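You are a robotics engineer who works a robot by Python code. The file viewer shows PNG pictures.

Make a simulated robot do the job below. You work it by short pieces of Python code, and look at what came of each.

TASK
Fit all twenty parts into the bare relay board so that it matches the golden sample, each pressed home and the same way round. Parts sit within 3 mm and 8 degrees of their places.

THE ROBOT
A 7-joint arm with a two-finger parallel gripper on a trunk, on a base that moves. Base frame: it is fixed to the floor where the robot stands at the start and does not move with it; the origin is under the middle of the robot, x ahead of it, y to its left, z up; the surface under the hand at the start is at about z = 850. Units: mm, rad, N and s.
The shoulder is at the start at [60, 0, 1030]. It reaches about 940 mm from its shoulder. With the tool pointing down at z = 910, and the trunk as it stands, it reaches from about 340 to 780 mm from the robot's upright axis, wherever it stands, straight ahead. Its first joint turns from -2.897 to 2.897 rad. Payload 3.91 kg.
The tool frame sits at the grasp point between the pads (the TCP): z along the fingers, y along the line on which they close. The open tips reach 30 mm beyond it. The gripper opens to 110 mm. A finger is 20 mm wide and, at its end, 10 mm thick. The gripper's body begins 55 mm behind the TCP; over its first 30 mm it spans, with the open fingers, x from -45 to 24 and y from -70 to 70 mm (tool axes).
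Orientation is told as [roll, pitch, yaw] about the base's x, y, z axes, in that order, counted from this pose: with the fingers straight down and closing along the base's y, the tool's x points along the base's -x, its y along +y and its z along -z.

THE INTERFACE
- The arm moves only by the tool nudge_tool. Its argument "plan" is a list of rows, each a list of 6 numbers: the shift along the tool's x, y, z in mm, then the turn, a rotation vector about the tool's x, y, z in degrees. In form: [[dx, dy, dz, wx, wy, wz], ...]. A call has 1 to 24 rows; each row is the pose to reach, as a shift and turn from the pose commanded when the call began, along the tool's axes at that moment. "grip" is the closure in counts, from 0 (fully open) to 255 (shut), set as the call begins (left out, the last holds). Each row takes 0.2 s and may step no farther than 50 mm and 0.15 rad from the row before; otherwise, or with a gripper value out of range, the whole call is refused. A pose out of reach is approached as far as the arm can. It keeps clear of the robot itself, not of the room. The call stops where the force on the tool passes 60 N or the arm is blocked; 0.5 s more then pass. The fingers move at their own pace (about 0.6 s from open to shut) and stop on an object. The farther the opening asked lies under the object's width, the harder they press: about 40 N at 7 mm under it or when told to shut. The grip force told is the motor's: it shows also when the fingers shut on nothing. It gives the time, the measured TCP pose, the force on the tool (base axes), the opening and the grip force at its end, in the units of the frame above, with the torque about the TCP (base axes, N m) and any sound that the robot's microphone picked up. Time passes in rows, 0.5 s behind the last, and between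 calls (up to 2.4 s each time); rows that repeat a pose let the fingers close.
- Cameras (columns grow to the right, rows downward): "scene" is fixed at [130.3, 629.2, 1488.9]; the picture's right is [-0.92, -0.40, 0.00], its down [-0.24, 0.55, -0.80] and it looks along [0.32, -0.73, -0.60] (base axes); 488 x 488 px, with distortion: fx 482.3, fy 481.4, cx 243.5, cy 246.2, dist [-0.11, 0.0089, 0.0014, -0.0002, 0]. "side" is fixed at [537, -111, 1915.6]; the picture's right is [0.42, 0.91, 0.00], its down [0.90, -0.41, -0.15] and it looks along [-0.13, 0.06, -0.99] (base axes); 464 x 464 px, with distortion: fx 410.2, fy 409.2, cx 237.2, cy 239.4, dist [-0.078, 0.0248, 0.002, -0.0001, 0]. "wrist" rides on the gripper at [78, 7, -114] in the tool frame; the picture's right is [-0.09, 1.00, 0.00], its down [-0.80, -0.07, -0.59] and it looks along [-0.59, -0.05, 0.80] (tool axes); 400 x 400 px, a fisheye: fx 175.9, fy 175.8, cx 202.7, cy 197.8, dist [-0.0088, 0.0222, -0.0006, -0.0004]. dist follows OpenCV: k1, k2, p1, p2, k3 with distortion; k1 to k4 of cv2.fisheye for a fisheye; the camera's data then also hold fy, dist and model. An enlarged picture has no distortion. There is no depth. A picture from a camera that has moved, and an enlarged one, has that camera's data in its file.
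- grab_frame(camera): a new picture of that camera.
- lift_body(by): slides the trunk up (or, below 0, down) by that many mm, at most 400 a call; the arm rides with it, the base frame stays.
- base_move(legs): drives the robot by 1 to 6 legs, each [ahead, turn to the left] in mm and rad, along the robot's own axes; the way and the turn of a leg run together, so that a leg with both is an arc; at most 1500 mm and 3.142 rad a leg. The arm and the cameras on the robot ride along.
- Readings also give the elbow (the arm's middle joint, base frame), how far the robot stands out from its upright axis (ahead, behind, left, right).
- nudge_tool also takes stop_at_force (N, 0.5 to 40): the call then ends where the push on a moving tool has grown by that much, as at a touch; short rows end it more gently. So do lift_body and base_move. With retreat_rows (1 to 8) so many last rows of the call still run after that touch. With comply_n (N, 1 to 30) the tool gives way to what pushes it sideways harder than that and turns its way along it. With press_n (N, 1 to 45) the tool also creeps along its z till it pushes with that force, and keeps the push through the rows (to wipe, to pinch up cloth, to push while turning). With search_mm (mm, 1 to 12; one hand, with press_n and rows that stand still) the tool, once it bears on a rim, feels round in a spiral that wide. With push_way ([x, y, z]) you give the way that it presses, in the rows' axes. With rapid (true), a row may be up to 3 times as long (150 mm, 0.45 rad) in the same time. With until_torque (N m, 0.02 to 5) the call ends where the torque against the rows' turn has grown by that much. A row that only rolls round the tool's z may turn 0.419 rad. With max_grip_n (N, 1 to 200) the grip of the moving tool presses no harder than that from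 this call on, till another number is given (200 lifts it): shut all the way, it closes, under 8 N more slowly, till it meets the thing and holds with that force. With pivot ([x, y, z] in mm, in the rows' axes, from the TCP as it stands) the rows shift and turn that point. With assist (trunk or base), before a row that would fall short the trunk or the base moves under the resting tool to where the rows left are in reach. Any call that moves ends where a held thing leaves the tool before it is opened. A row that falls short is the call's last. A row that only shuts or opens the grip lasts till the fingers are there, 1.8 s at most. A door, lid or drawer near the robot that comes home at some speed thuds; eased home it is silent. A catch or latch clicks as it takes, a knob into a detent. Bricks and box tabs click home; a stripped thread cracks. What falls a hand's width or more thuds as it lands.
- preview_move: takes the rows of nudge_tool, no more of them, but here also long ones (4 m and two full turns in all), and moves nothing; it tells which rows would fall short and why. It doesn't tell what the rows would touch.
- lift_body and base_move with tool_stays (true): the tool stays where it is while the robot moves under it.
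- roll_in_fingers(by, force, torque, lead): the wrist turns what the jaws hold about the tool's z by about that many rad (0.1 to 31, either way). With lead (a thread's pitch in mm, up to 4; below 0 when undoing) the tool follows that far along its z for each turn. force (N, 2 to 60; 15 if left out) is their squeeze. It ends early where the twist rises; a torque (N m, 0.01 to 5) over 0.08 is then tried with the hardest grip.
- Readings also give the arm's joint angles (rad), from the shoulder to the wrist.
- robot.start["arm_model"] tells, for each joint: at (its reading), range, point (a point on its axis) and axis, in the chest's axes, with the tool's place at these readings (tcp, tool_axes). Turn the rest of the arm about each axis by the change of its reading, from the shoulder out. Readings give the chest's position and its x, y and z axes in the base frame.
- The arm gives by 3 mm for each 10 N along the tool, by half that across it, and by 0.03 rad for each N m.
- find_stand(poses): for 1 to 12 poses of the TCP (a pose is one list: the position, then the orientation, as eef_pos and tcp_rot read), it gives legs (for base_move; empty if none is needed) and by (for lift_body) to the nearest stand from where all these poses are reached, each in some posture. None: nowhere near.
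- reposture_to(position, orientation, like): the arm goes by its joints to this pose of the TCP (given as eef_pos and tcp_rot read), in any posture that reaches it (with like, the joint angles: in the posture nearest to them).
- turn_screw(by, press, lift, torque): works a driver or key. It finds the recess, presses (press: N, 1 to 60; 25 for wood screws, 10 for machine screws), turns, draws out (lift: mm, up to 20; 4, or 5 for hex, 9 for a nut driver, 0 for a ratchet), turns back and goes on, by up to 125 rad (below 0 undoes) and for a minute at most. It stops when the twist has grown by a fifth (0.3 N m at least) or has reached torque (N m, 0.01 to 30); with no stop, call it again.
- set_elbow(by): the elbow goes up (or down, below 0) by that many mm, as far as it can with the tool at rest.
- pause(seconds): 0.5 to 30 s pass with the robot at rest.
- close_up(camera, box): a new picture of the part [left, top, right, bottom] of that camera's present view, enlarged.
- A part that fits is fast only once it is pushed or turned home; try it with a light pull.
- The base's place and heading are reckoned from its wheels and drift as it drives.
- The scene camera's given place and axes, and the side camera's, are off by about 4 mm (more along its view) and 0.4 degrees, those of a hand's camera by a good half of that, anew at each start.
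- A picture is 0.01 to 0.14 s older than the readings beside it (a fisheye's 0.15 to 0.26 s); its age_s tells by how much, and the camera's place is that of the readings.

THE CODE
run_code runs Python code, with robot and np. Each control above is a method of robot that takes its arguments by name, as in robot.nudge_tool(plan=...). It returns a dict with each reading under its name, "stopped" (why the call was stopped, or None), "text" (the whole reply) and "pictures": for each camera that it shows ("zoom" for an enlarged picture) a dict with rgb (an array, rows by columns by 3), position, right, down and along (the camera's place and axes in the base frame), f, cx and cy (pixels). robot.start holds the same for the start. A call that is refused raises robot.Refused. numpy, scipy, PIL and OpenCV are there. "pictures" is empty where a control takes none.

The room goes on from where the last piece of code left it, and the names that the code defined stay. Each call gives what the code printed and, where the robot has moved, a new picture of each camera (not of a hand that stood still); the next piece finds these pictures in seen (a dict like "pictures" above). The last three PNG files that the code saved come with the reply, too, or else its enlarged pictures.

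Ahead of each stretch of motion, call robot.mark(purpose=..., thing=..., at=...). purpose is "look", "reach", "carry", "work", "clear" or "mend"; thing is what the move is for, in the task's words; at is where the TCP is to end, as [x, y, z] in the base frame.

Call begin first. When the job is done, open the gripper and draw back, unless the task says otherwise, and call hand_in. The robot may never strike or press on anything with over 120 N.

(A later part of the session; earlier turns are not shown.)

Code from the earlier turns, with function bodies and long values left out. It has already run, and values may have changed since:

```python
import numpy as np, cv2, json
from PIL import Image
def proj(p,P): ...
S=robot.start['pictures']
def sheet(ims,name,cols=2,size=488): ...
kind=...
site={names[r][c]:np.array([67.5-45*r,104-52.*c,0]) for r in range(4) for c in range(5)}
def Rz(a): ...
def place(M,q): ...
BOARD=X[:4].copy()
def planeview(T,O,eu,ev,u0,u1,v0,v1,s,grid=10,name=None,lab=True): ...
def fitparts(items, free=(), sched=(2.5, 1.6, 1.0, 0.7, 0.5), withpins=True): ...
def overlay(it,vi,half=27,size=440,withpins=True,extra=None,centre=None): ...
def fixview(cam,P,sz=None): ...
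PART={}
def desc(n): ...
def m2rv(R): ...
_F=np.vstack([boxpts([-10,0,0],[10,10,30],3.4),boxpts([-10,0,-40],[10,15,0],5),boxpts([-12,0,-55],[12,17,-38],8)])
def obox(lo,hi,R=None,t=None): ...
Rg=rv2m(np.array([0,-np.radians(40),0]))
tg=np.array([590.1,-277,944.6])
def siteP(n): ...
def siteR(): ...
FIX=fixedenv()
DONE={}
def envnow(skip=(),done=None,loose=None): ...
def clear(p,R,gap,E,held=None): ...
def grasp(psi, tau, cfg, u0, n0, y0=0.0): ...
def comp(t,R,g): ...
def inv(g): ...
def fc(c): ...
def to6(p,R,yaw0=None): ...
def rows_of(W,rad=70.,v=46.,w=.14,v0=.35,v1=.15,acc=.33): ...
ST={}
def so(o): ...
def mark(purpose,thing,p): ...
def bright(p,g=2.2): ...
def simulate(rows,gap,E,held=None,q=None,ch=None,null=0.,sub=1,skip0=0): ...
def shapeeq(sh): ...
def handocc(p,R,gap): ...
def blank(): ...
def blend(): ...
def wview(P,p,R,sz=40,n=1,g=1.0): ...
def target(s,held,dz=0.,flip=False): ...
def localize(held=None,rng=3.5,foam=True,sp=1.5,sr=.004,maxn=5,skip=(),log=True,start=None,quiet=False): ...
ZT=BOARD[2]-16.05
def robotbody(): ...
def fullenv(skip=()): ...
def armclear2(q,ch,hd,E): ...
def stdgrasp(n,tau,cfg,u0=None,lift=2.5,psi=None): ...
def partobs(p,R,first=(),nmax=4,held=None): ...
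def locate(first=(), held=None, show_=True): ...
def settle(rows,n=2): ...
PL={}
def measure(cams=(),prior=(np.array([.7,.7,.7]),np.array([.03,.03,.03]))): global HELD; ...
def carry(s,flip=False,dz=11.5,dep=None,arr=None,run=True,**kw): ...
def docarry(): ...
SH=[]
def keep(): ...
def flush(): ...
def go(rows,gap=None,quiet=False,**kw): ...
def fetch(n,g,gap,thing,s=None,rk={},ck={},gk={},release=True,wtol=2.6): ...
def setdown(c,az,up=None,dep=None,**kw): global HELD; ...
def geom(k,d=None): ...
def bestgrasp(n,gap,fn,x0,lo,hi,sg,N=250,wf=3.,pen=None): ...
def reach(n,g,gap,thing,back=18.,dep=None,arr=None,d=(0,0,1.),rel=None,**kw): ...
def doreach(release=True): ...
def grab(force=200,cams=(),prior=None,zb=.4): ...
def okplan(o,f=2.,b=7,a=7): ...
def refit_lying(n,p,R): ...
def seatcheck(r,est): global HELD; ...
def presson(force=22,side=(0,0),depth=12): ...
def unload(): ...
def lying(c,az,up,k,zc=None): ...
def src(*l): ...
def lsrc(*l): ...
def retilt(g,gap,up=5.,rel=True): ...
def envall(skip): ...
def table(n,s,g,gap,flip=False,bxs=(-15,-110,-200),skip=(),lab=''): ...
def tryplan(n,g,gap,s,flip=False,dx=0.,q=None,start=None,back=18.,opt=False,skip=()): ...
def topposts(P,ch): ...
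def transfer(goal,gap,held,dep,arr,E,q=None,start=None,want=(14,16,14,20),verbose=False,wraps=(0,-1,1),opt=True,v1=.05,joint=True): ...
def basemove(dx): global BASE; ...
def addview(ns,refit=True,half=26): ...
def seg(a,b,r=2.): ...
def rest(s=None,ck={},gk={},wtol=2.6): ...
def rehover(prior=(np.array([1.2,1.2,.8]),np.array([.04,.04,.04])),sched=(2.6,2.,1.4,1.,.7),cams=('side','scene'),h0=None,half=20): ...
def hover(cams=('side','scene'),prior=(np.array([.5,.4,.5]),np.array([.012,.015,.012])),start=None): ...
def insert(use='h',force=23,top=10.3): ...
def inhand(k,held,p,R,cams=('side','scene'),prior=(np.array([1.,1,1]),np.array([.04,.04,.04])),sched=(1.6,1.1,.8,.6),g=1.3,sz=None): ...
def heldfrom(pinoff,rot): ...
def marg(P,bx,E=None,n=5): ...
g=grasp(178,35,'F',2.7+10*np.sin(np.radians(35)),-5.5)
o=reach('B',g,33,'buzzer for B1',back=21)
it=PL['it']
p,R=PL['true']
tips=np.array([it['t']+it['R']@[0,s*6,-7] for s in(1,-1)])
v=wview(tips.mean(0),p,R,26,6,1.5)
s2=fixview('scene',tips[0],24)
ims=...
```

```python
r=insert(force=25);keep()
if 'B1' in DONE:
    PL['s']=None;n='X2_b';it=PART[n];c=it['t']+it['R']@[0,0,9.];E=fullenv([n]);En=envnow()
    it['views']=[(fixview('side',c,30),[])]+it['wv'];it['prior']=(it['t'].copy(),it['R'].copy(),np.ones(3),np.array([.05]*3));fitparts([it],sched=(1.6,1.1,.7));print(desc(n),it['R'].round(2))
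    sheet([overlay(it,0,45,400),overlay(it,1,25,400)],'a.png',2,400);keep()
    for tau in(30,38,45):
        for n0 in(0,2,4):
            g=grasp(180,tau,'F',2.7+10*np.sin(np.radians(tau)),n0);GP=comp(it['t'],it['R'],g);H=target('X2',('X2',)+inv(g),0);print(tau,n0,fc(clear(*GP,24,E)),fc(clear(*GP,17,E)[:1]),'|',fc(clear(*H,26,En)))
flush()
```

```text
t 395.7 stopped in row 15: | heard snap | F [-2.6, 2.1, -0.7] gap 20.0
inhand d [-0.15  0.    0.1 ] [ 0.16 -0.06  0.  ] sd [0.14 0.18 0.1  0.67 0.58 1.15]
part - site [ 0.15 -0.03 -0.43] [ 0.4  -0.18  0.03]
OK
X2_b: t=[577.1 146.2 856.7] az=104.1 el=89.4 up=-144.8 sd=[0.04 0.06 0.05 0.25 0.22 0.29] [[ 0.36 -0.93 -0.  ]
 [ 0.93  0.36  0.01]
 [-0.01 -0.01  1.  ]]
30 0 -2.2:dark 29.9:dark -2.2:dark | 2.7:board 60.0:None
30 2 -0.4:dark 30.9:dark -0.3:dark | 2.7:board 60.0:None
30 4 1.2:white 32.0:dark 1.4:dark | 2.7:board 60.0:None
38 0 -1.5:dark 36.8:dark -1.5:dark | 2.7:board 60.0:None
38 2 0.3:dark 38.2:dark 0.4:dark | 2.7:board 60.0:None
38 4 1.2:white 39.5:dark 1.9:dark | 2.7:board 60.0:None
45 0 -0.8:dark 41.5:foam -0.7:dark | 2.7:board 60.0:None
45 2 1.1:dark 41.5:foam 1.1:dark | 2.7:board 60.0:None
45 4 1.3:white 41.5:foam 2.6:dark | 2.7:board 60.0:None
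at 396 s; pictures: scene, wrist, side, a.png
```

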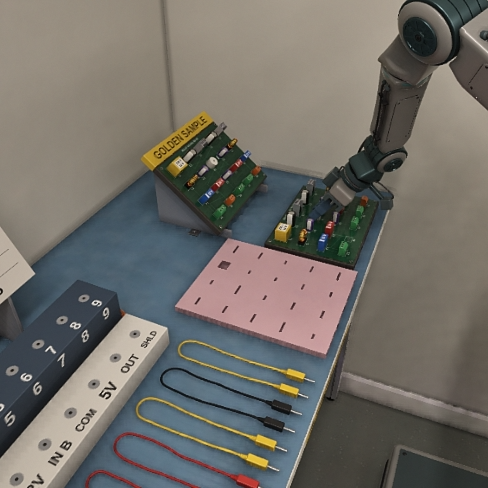

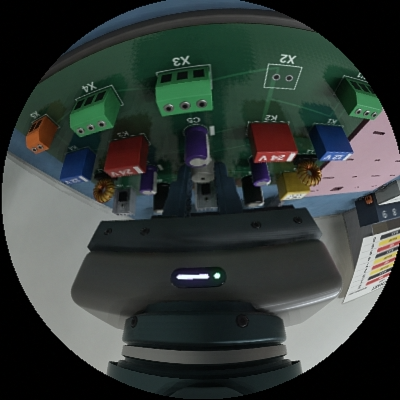

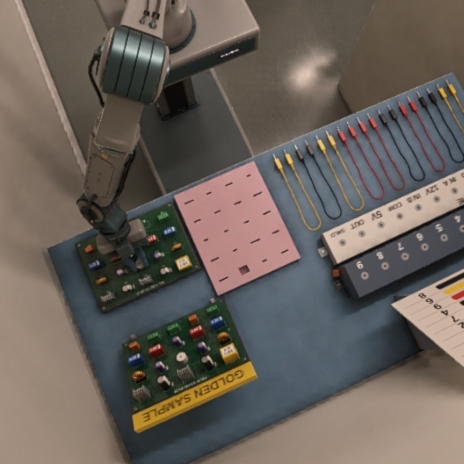

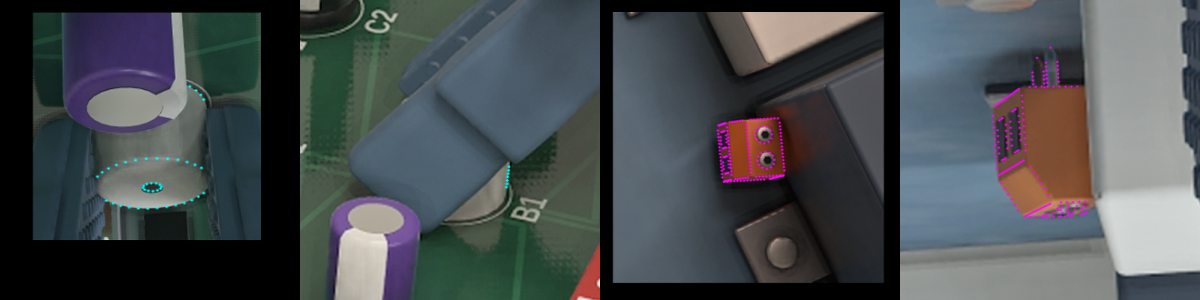

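```python
it=PART['X2_b'];v=fixview('side',np.array([572,150,865.]),36);v=dict(v,rgb=bright(v,1.7));im=cv2.resize(v['rgb'],None,fx=2,fy=2,interpolation=cv2.INTER_CUBIC)
def dl(im,v,a,b,col,k=2):
    for u in proj(v,np.linspace(a,b,25)): cv2.circle(im,(int(k*u[0]+.5*(k-1)),int(k*u[1]+.5*(k-1))),1,col,-1)
for a,b in(([556,158,ZT],[556,158,888]),([520,158,ZT],[556,158,ZT]),([520,158,888],[556,158,888]),([556,158,888],[556,190,888]),([566,158.5,ZT],[566,158.5,933.5]),([566,158.5,ZT],[620,158.5,ZT]),([566,158.5,933.5],[620,158.5,933.5]),([597,137,853],[597,158,853]),([597,137,853],[621,137,853])): dl(im,v,np.array(a,float),np.array(b,float),(0,255,0))
Image.fromarray(im).save('a.png')
fn=lambda x:grasp(180,x[0],'F',2.7+10*np.sin(np.radians(x[0])),x[1],x[2])
g,x=bestgrasp('X2_b',23,fn,[45,3.5,0],[40,2,-1],[50,4.2,1],np.array([3,1,.7]),N=120,pen=lambda x:x[1]*.5)
for cfg in'FB': tryplan('X2_b',grasp(180,x[0],cfg,2.7+10*np.sin(np.radians(x[0])),x[1],x[2]*(1 if cfg=='F' else -1)),23,'X2')
```

```text
X2_b [47.9  4.2 -1. ] 2.9:white 33.7:foam
plan wrap=0 cost=4.7 n=16 err=0.2 mar=0.66(4, 1) dq=0.14 f=1.2:white@15 b=49.1:C5@0 a=123.4:goldparts@15 q=[-0.07  1.31 -0.21  0.95 -1.85 -1.    1.15]
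plan wrap=J cost=9.2 n=17 err=0.1 mar=0.23(4, 13) dq=0.19 f=2.9:dark@0 b=43.9:foam@0 h=0.5:dark@0 a=120.0:foam@0 q=[ 0.52  0.87 -0.31  2.31 -0.84 -1.01  0.2 ]
   home mar 0.27 0.0
plan wrap=1 cost=11.7 n=36 err=0.2 mar=0.52(4, 9) dq=0.11 f=1.2:white@35 b=49.0:C5@0 a=123.2:goldparts@35 q=[-0.03  1.3  -0.14  0.95 -1.93 -0.96 -1.98]
plan wrap=0 cost=30.4 n=18 err=0.1 mar=0.09(7, 17) dq=0.17 f=2.9:dark@0 b=48.3:foam@0 h=0.5:dark@0 a=119.9:goldparts@0 q=[ 0.47  0.88 -0.36  2.31 -0.85 -1.04 -2.91]
   home mar 0.08 0.0
at 396 s; pictures: a.png
```

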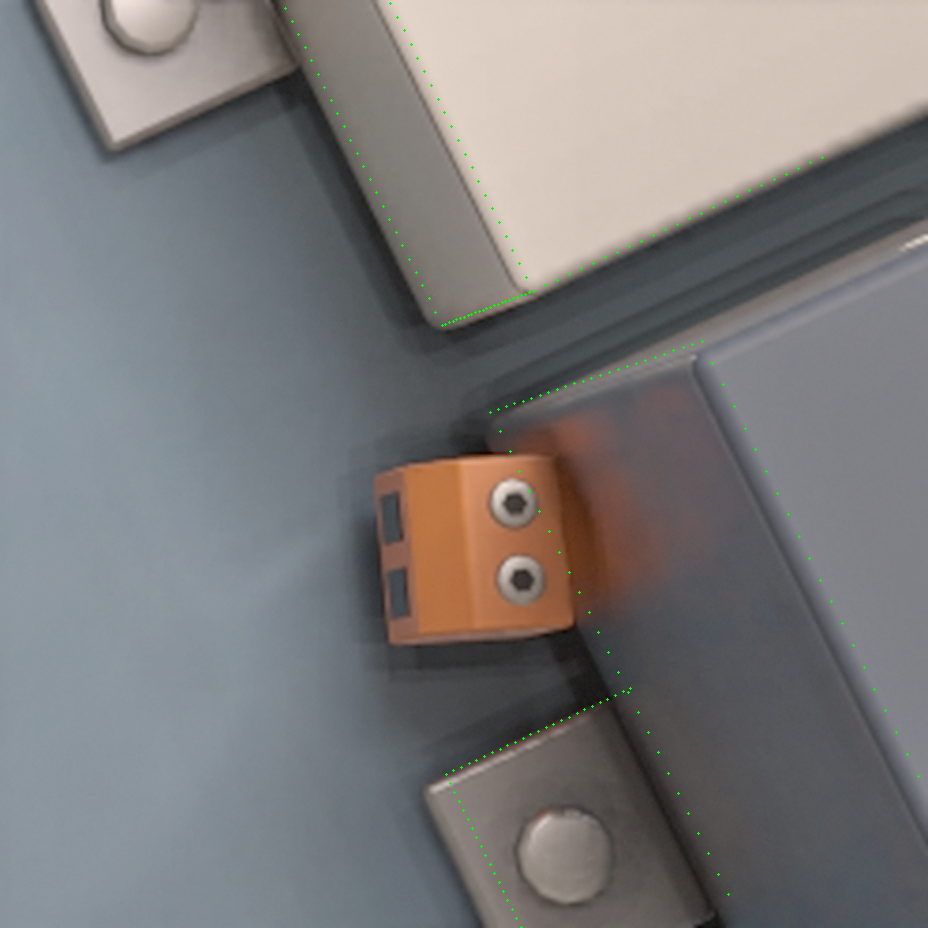

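```python
FIX['white']=[obox([471,157,840],[556.3,720,888]),obox([502,135.5,840],[526,158,853])];FIX['dark']=[obox([566.5,157.2,840],[651,720,933.5]),obox([597.5,135,840],[621,158,853])]
SH.clear();tau=48
g=grasp(180,tau,'F',2.5+10*np.sin(np.radians(tau)),4.2,-.6);dn=-it['R'][:,0]
o=reach('X2_b',g,24,'orange terminal for X2',back=24,d=dn*.8+[0,0,.7],arr=[dn*16+[0,0,28]])
if okplan(o): r=doreach(True);print(ST['true'][0]-PL['rows'][-1][0])
```

```text
plan wrap=0 cost=4.2 n=16 err=0.2 mar=0.66(4, 1) dq=0.12 f=3.4:B1@0 b=48.4:C5@0 a=112.6:goldparts@15 q=[-0.05  1.29 -0.21  0.99 -1.84 -1.01  1.11]
at grasp 1.8:white 33.3:foam 109.4:foam
t=399.9 d=[-0.5  0.9  2.8] F=[0.1, -0.6, -0.1] gap=29.2 gf=0.0 q=[-0.05  1.29 -0.22  1.   -1.83 -1.01  1.1 ]  
no landmarks; blend [562.5 104.9 904.2]
fitcam [-0.45  0.72  0.8 ] [ 0.01 -0.    0.  ] sd [0.54 1.2  0.49]
X2_b moved [-0.14 -0.3  -0.07] [-0.8  0.6  0.1]
true-cmd [0.5  0.78 2.18] [-0.08 -0.11  0.17]
[0.496 0.781 2.18 ]
at 400 s; pictures: scene, wrist, side, a.png
```

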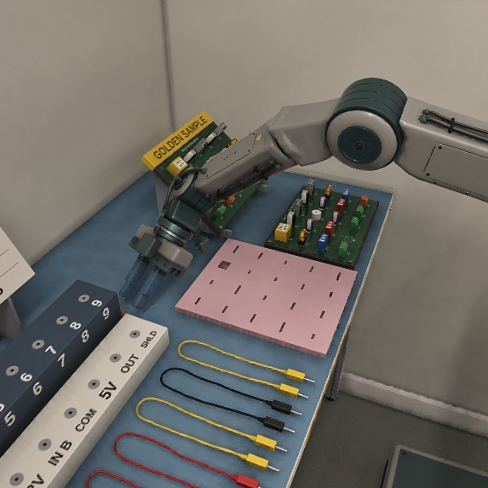

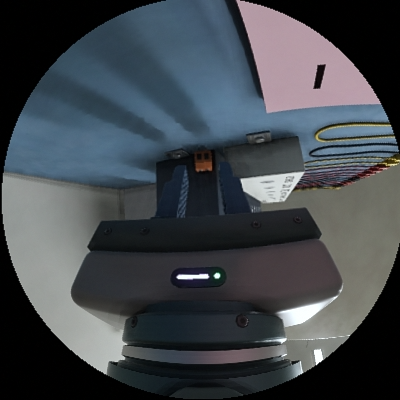

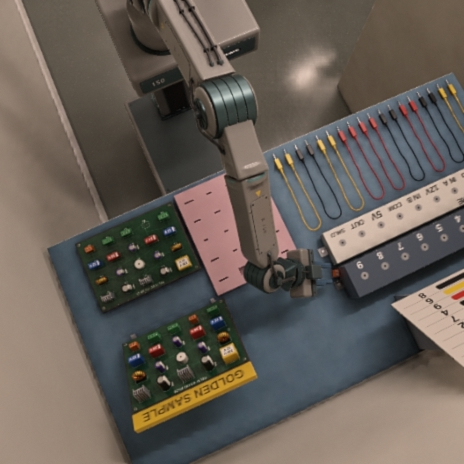

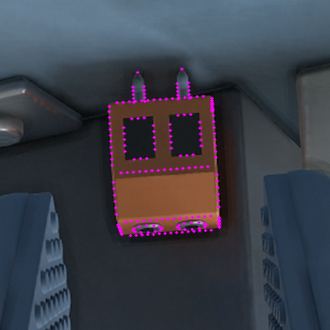

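```python
lsrc('fingerlines','handocc');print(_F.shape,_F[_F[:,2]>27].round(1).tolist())
p,R=ST['true'];v=fixview('side',p+R@[0,0,30],36);v=dict(v,rgb=bright(v,1.7));im=cv2.resize(v['rgb'],None,fx=2,fy=2,interpolation=cv2.INTER_CUBIC);gp=ST['gap']/2
for s in(1,-1):
    for a,b in(([-10,gp,30],[10,gp,30]),([-10,gp+10,30],[10,gp+10,30]),([-10,gp,30],[-10,gp+10,30]),([10,gp,30],[10,gp+10,30]),([-10,gp,30],[-10,gp,0]),([-10,gp+10,30],[-10,gp+10,0])):
        dl(im,v,p+R@(np.array(a)*[1,s,1]),p+R@(np.array(b)*[1,s,1]),(0,255,0))
Image.fromarray(im).save('a.png')
```

```text
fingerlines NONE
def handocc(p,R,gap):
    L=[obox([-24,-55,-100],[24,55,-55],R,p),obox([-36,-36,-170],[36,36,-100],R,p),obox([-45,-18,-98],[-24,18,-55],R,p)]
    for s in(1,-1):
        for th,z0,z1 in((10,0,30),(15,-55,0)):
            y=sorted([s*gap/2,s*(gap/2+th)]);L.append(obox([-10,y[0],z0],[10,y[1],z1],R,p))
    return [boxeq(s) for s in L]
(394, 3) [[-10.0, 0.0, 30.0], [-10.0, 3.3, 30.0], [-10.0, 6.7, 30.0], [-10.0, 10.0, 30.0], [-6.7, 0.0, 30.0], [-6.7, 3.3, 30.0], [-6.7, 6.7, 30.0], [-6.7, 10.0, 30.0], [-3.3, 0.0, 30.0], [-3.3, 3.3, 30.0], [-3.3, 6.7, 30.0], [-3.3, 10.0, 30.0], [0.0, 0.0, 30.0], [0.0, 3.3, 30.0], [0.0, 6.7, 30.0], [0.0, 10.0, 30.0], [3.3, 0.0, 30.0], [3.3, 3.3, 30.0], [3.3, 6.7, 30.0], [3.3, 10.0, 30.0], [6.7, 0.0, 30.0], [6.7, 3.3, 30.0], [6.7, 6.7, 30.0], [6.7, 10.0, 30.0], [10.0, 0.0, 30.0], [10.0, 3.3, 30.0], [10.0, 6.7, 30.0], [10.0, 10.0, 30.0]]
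at 400 s; pictures: a.png
```

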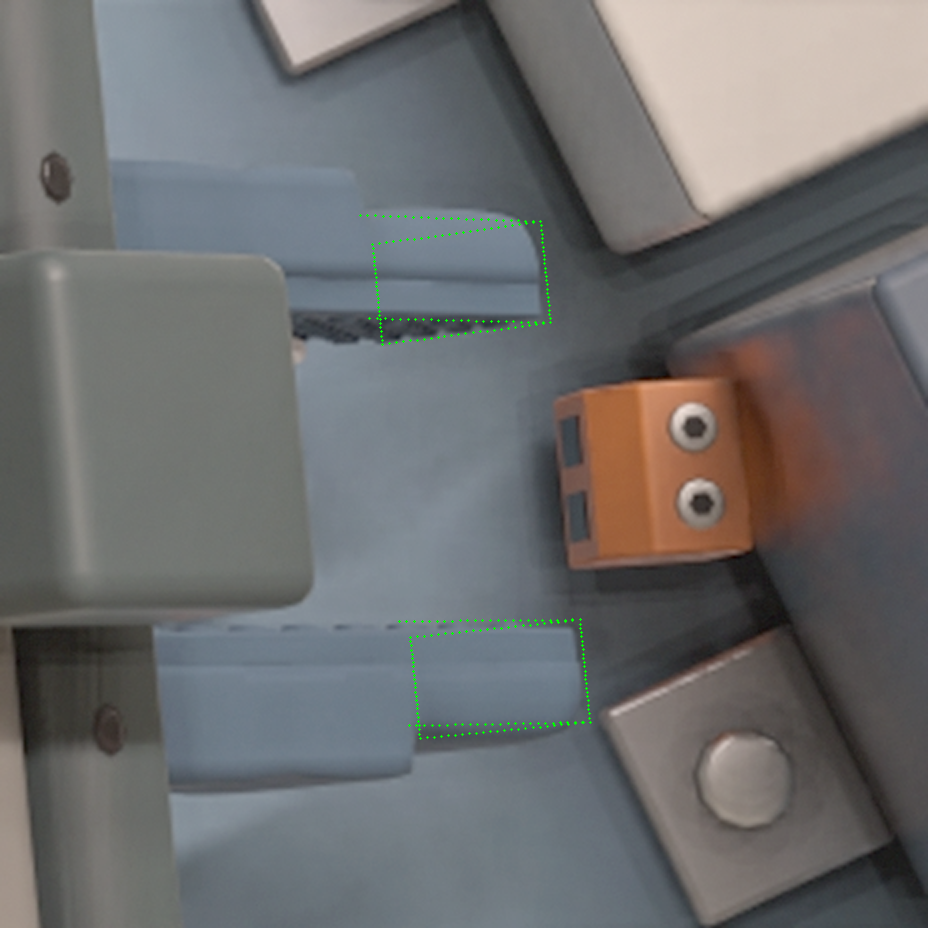

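```python
SH.clear();PL['g']=grasp(180,tau,'F',2.3+10*np.sin(np.radians(tau)),3.5,-.5)
rest('X2',gk=dict(cams=('side',),zb=0,prior=(np.array([1.2,1,1]),np.array([.03,.06,.03]))),ck=dict(dep=[dn*8+[0,0,8],dn*22+[0,0,45]]))
```

```text
t=402.3 d=[-1.8  0.1 -1.2] F=[-1.4, 0.6, 0.5] gap=15.5 gf=40.1 q=[-0.08  1.35 -0.23  0.92 -1.84 -1.    1.15]  
inhand d [ 0.06 -0.23  1.  ] [-0.19 -0.63  0.49] sd [0.11 0.04 0.05 0.25 0.38 0.44]
plan wrap=0 cost=4.5 n=17 err=0.1 mar=0.23(4, 13) dq=0.19 f=8.0:white@0 b=43.0:foam@0 h=4.0:board@16 a=117.0:goldparts@0 q=[ 0.4   0.9  -0.42  2.31 -0.84 -1.07  0.28]
at home 1.3:board 60.0:None 150.0:None
t=406.4 d=[ 0.7  0.3 -0.6] F=[-1.1, -0.3, -0.6] gap=15.5 gf=39.9 q=[ 0.38  0.91 -0.45  2.31 -0.84 -1.08  0.3 ]  
loc n=6+34 med=0.21 -guess=[-2.2  0.3 -0.8] [-0.02  0.11 -0.05] -cmd=[-0.35  1.05 -0.91] [ 0.03  0.13 -0.28] sd=[0.15 0.06 0.06]
inhand d [ 0.25  0.11 -0.03] [0.33 0.41 0.08] sd [0.39 0.06 0.1  0.33 0.44 0.51]
inhand d [ 0.16 -0.01 -0.07] [ 0.07 -0.3  -0.11] sd [0.06 0.04 0.04 0.21 0.2  0.29]
wrist pins - site [-0.23  1.1   3.49] [ 0.36  0.54 -0.2 ]
all pins - site [-0.03  1.1   3.42] [ 0.43  0.24 -0.31]
at 406 s; pictures: scene, wrist, side, a.png
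```

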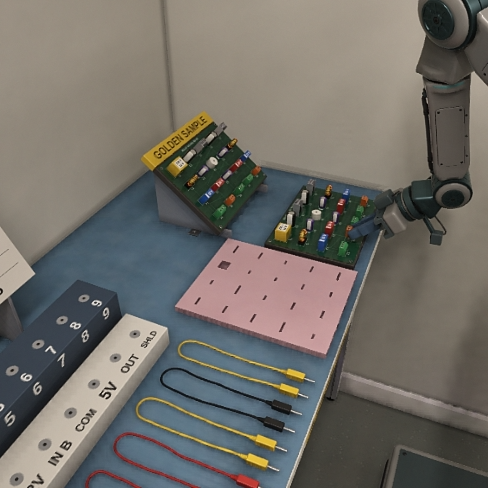

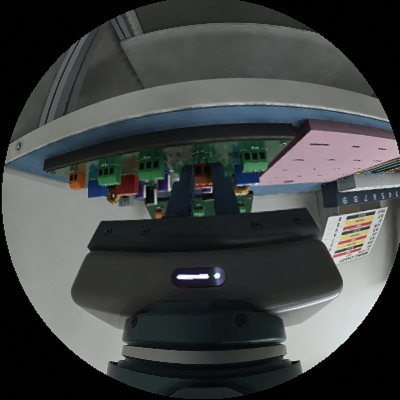

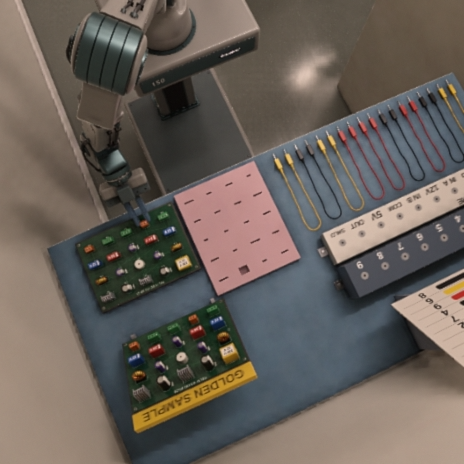

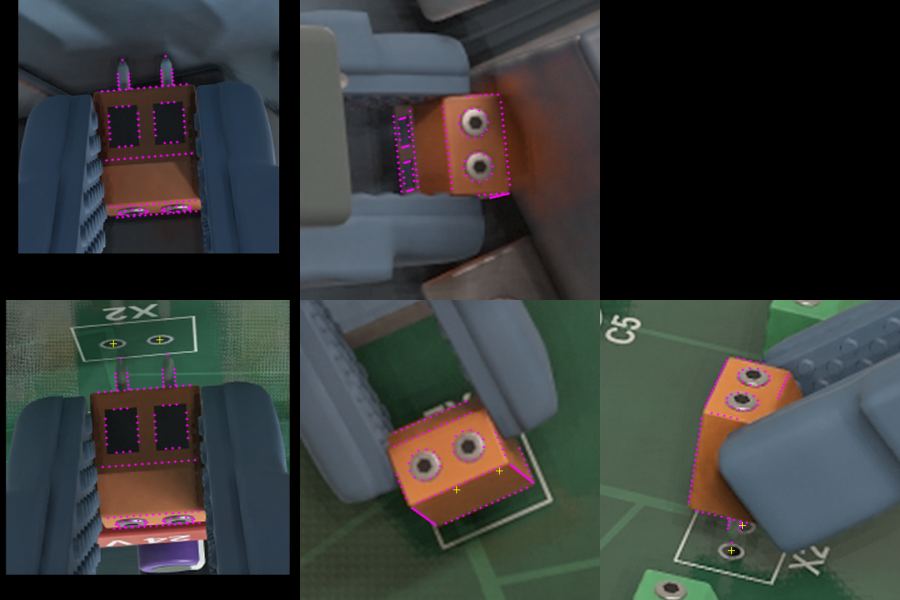

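```python
r=insert(force=24)
```

```text
t 409.8 stopped in row 15: | heard snap | F [-0.9, 2.0, 0.7] gap 15.5
inhand d [-0.34  0.02 -0.  ] [-0.26  0.67  0.21] sd [0.12 0.07 0.04 0.31 0.4  0.46]
part - site [-0.02 -0.12  0.05] [ 0.01 -0.05  0.24]
OK
at 410 s; pictures: scene, wrist, side, a.png
```

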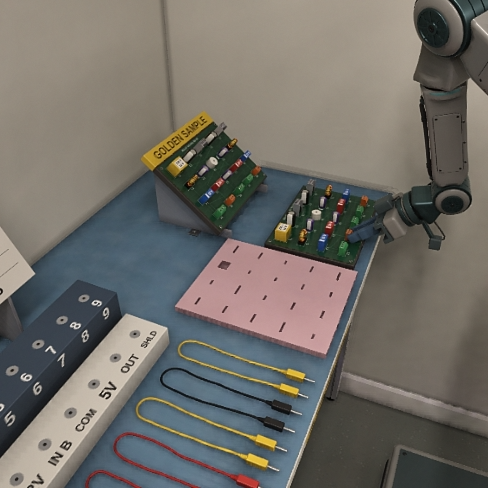

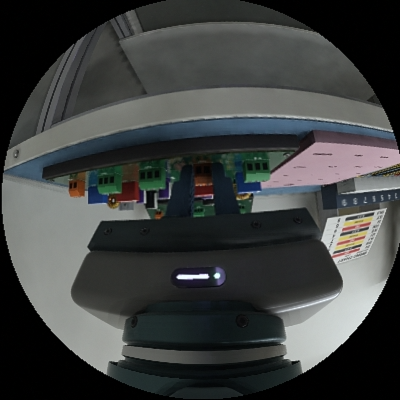

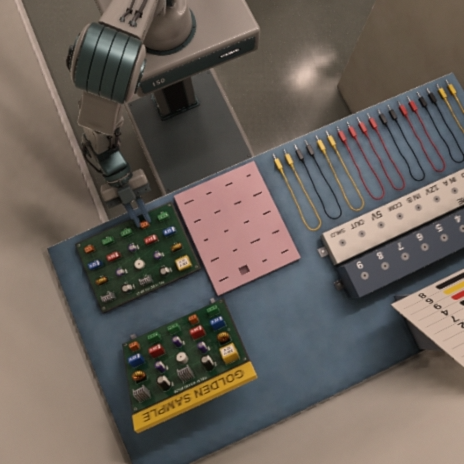

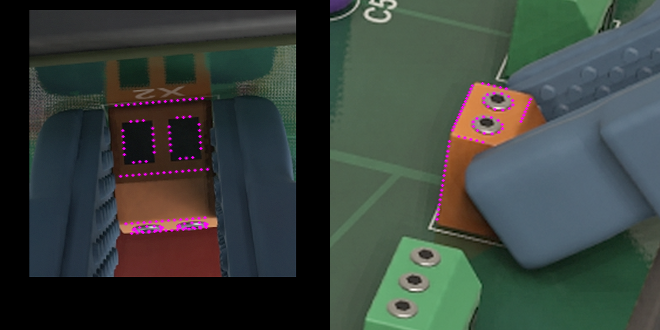

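```python
w0=to6(*ST['cmd']);w1=w0+[-3,0,50,0,0,0];w2=w0+[-15,0,150,0,0,0];w2[3:5]*=.45
rows=rows_of([w0,w1,w2],30,v0=.2,v1=.1,acc=.22);o=simulate(rows,28,fullenv());print(so(o),rows[-1][0].round(0))
if okplan(o):
    mark('clear','relay board',rows[-1][0])
    r=go([ST['cmd']]*2+rows[:4],gap=28,quiet=True)
    if not r['stopped']: r=go(settle(rows[4:],3),gap=110)
blank()
```

```text
n=8 err=0.3 mar=0.22(4, 2) dq=0.33 f=5.2:X2@0 q=[ 0.14  0.42 -0.62  2.18 -2.08 -0.54  1.55] [ 226. -249. 1051.]
t=413.2 d=[-0.5 -1.4  4.1] F=[0.2, 0.2, 0.0] gap=109.9 gf=0.1 q=[ 0.11  0.43 -0.66  2.18 -2.07 -0.56  1.54]
at 413 s; pictures: scene, wrist, side
```

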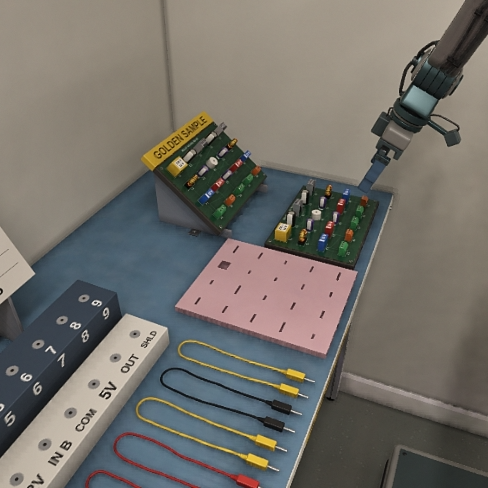

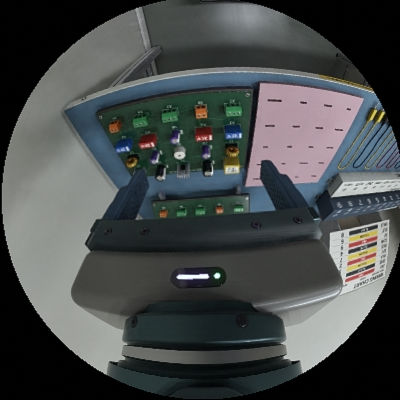

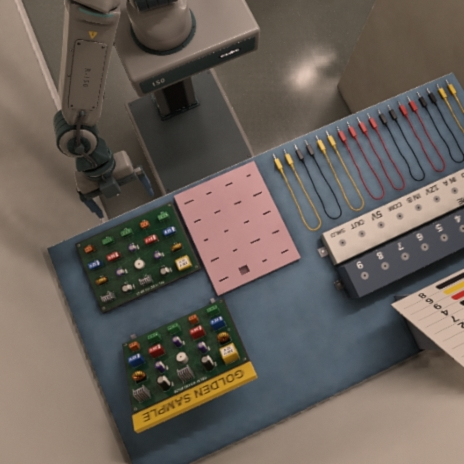

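```python
PL['s']=None;p,R=localize(None,rng=5,start=blend());worst=[]
for s in site:
    k=kind[s];t=siteP(s);c=t+[0,0,10];E=envnow([s]);occ=[shapeeq(x) for m,v in E.items() if m not in('table','wallB','wallR','wallL','leads','board','foam') for x in v]+handocc(p,R,110)
    j=dict(k=k,t=t.copy(),R=siteR().copy(),views=[(fixview('side',c,36),occ),(fixview('scene',c,40),occ),(wview(c,p,R,40,1,1.3),occ)],prior=(t.copy(),siteR().copy(),np.ones(3)*3,np.ones(3)*.1))
    fitparts([j],sched=(3.5,2.5,1.6,1.1,.7));e=j['t']-t;a=np.degrees(m2rv(j['R']@siteR().T));print(s,k,e.round(2),a.round(1),'sd z',j['sd'][2].round(2));worst.append((np.linalg.norm(e),np.linalg.norm(a)))
print(np.max(worst,0))
T1_=[fixview('side',place(np.array([[x,y,10.]]),BOARD)[0],76) for x in(-50,50) for y in(-75,75)]
T2_=[fixview('side',tg+Rg@[x,y,10.],76) for x in(-50,50) for y in(-75,75)]
a=planeview(T1_,BOARD[:3]+[0,0,12],-siteR()[:,1],-siteR()[:,0],-145,145,-105,105,3.4,0);b=planeview(T2_,tg+Rg@[0,0,12.],-Rg[:,1],-Rg[:,0],-145,145,-105,105,3.4,0)
Image.fromarray(bright(np.vstack([a,b]),1.35)).save('a.png')
sheet([bright(fixview('scene',BOARD[:3]+[0,0,10],125),1.3),bright(fixview('scene',tg+[0,0,10],125),1.3)],'b.png',2,700)
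```

```text
loc n=10+43 med=0.20 -guess=[-2.   1.2  1.8] [-0.07  0.03  0.02] -cmd=[ 0.36 -0.7   3.21] [ 0.07 -0.12 -0.25] sd=[0.13 0.14 0.11]
T1 T [-0.23 -0.21 -0.85] [-0.4  0.4  0.2] sd z 0.04
C1 CB [-0.31  0.05  0.11] [0.2 0.1 0. ] sd z 0.05
U1 U [ 0.98 -0.34 -0.02] [-0.3 -0.6  0.2] sd z 0.04
C2 CB [0.15 0.07 0.09] [-0.2 -0.2  0.4] sd z 0.05
U2 U [ 1.   -0.01  0.09] [-0.3 -1.2  0.2] sd z 0.05
L1 L [ 0.21 -0.3  -1.19] [2.8 4.9 2.3] sd z 0.09
C3 CS [-0.44  0.03 -0.24] [ 0.1  1.1 -0.8] sd z 0.05
B1 B [ 0.21 -0.26 -0.68] [-0.9  0.3 -2.5] sd z 0.07
C4 CS [ 0.02  0.78 -0.19] [1.8 0.2 0.1] sd z 0.05
L2 L [ 0.45 -2.1  -2.31] [-3.9  7.   0.2] sd z 0.12
K1 K [-0.24 -0.2  -0.42] [-0.7  0.5 -0.4] sd z 0.05
K2 K [-0.38  0.52 -0.77] [1.4 1.4 0.2] sd z 0.06
C5 CS [ 0.01  0.78 -0.06] [ 1.4  0.2 -0.1] sd z 0.05
K3 K [-0.23  0.79 -0.68] [ 5.   1.8 -0.3] sd z 0.07
K4 K [-0.09  0.77 -0.67] [4.  1.2 0. ] sd z 0.07
X1 X3 [-0.42 -0.06 -0.35] [-0.3  2.   0.1] sd z 0.05
X2 X2 [-0.27 -0.12 -0.37] [0.6 1.3 0.2] sd z 0.06
X3 X3 [-0.48 -0.06 -0.1 ] [ 0.1  0.3 -0. ] sd z 0.05
X4 X3 [-0.48  0.15  0.1 ] [0.3 0.5 0. ] sd z 0.05
X5 X2 [-0.19 -0.2   0.04] [-0.4 -0.5  0.2] sd z 0.06
[3.15  8.042]
at 413 s; pictures: a.png, b.png
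```

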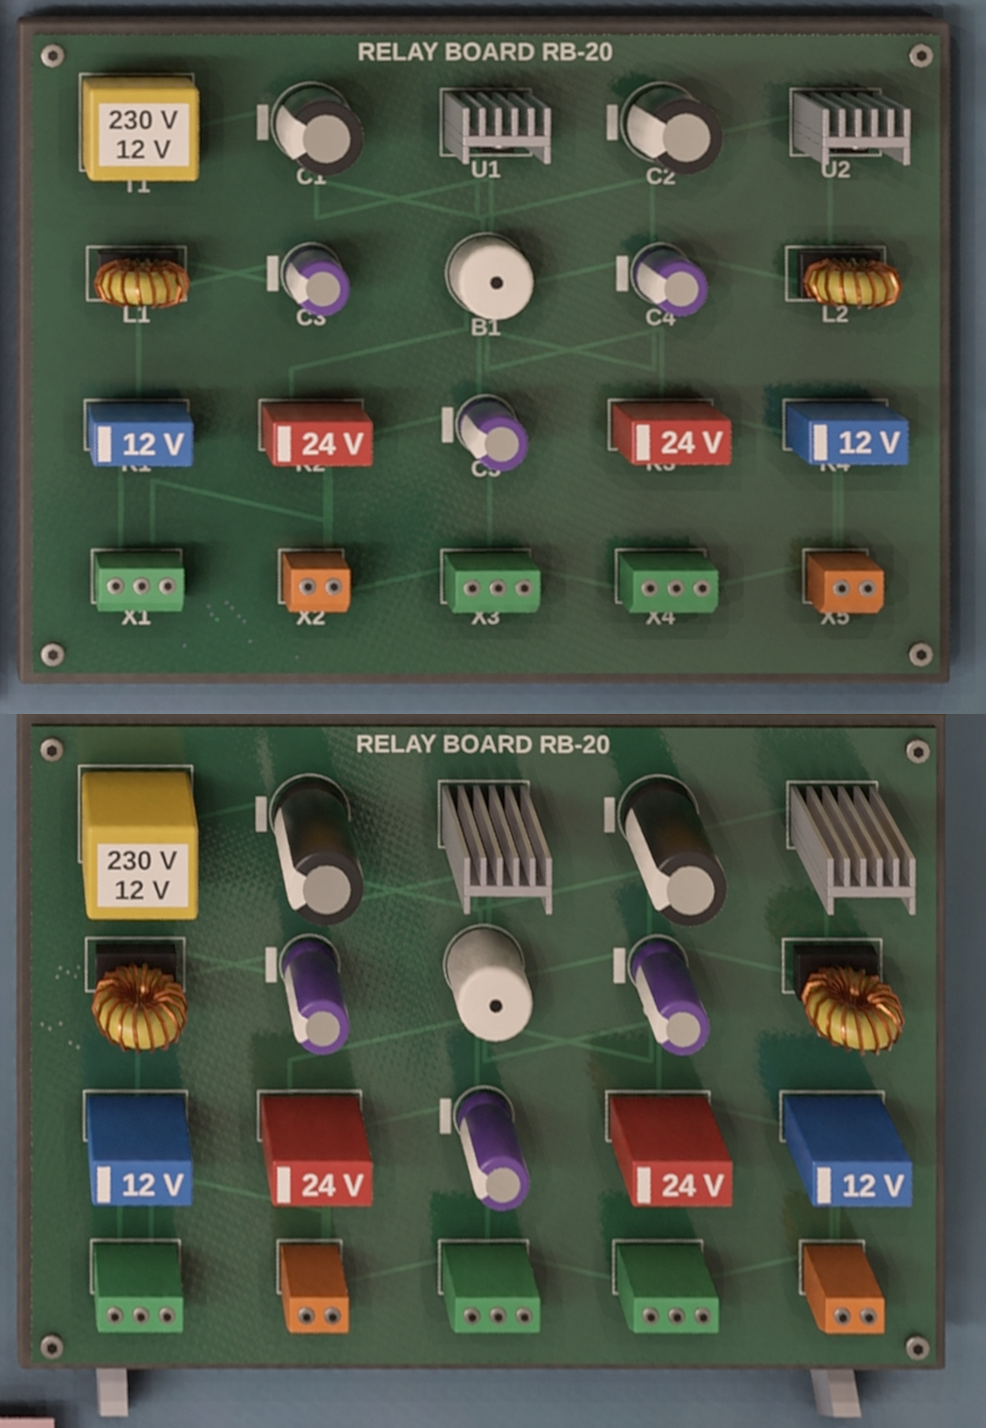

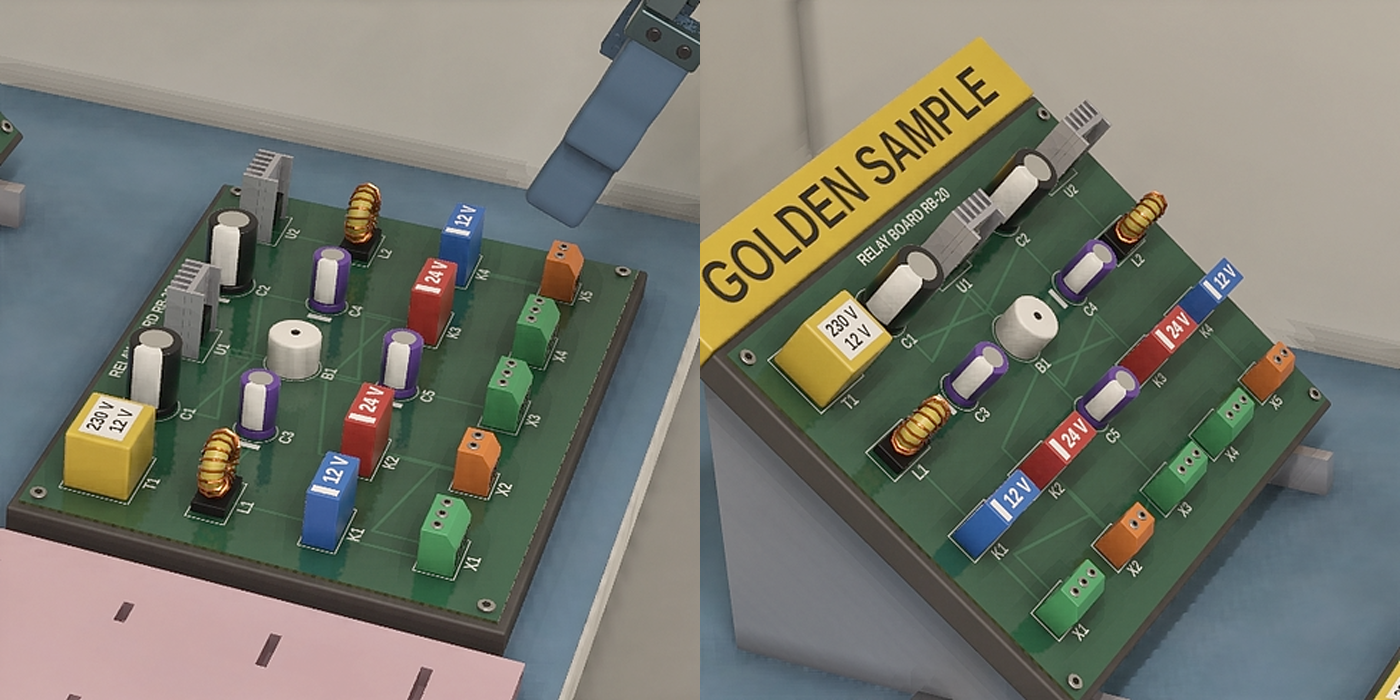

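```python
ims=[]
for s in('L1','L2','K3','K4'):
    k=kind[s];t=siteP(s);c=t+[0,0,10];E=envnow([s]);occ=[shapeeq(x) for m,v in E.items() if m not in('table','wallB','wallR','wallL','leads','board','foam') for x in v]+handocc(p,R,110)
    V=[fixview('side',c,28),fixview('scene',c,30)];V=[(dict(v,rgb=bright(v,1.6)),occ) for v in V]+[(wview(c,p,R,40,2,1.6),occ)]
    j=dict(k=k,t=t.copy(),R=siteR().copy(),views=V,prior=(t.copy(),siteR().copy(),np.ones(3)*3,np.ones(3)*.1));ims+=[overlay(j,i,24,340,withpins=False,centre=t+[0,0,12]) for i in range(3)]
    fitparts([j],sched=(1.,.8,.6),withpins=False);print(s,(j['t']-t).round(2),np.degrees(m2rv(j['R']@siteR().T)).round(1))
sheet(ims,'a.png',3,340)
sheet([S['side'],seen['side'],S['scene'],seen['scene']],'b.png',2,520)
```

```text
L1 [ 0.08 -0.23 -0.03] [-0.3  0.8  0. ]
L2 [-0.02 -0.23 -0.17] [ 0.3  2.4 -0.1]
K3 [ 0.31 -0.34 -0.19] [-0.1  0.3 -0. ]
K4 [ 0.24  0.03 -0.56] [-0.   0.5 -0.1]
at 413 s; pictures: a.png, b.png
```

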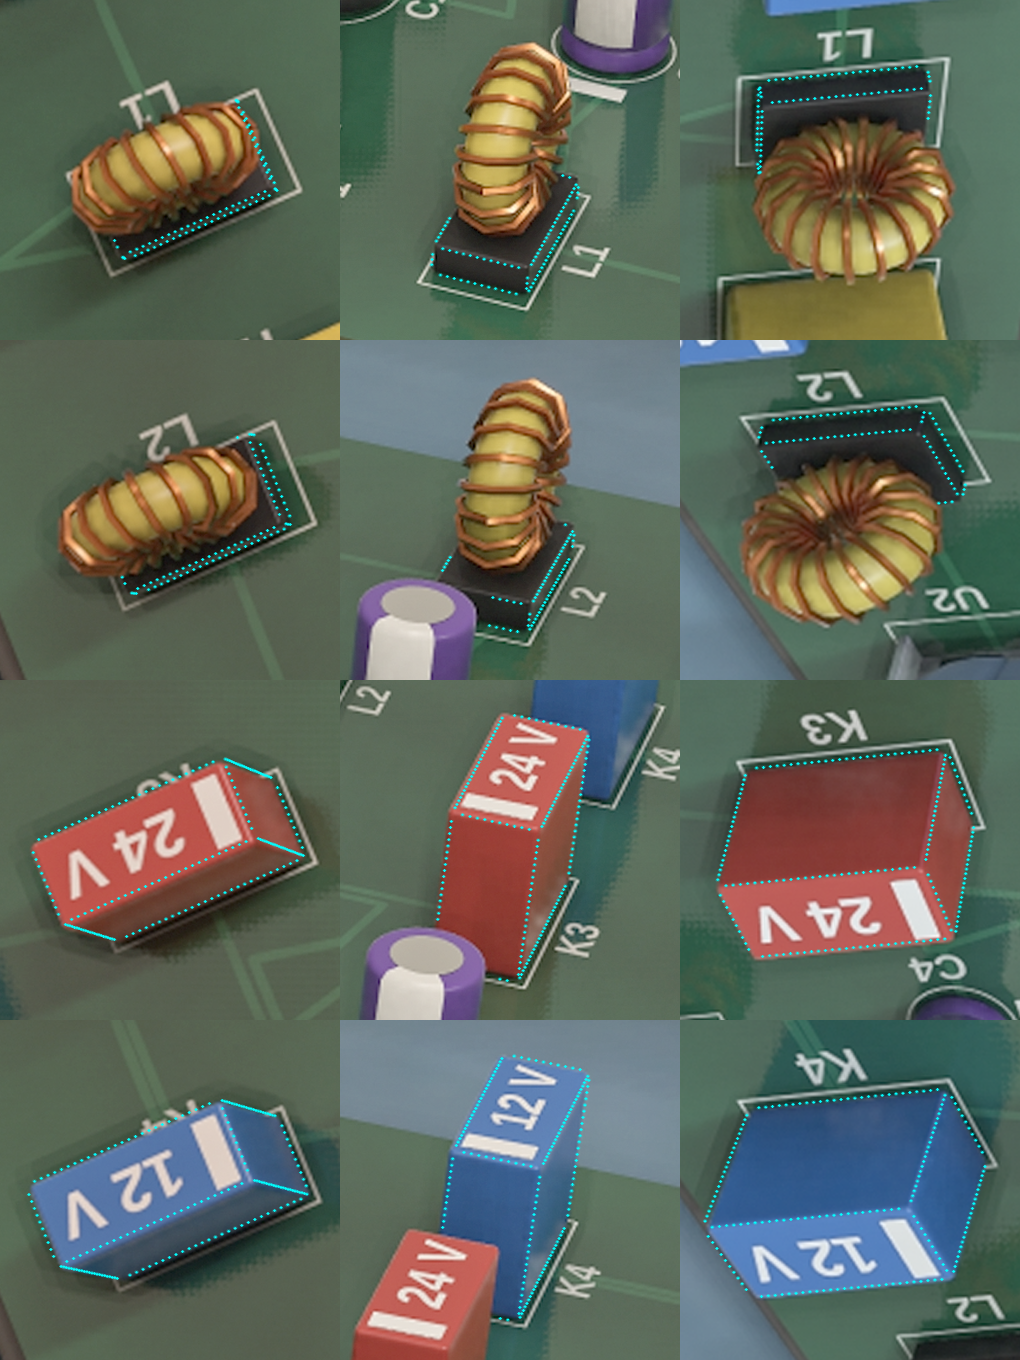

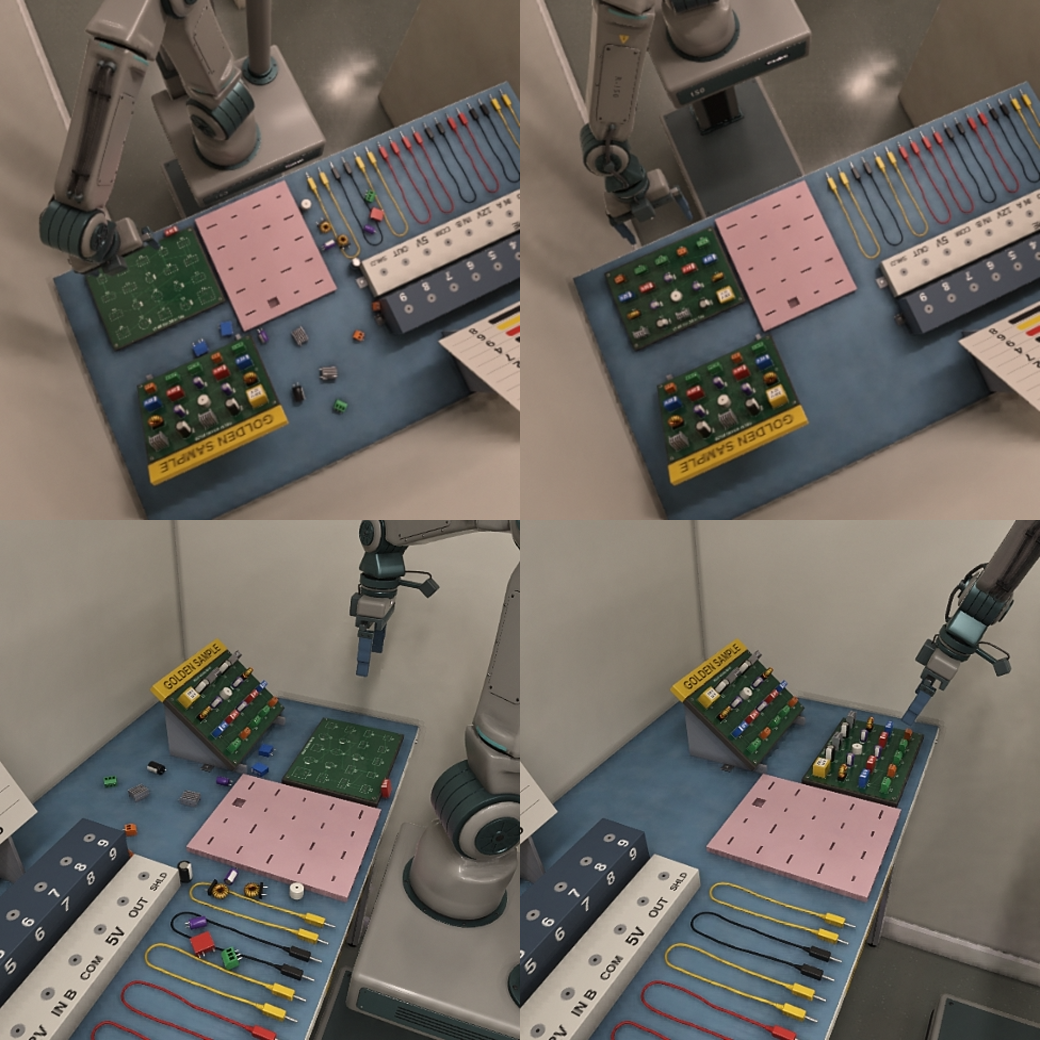

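Request:
hand_in()

```text
Handed in.
```

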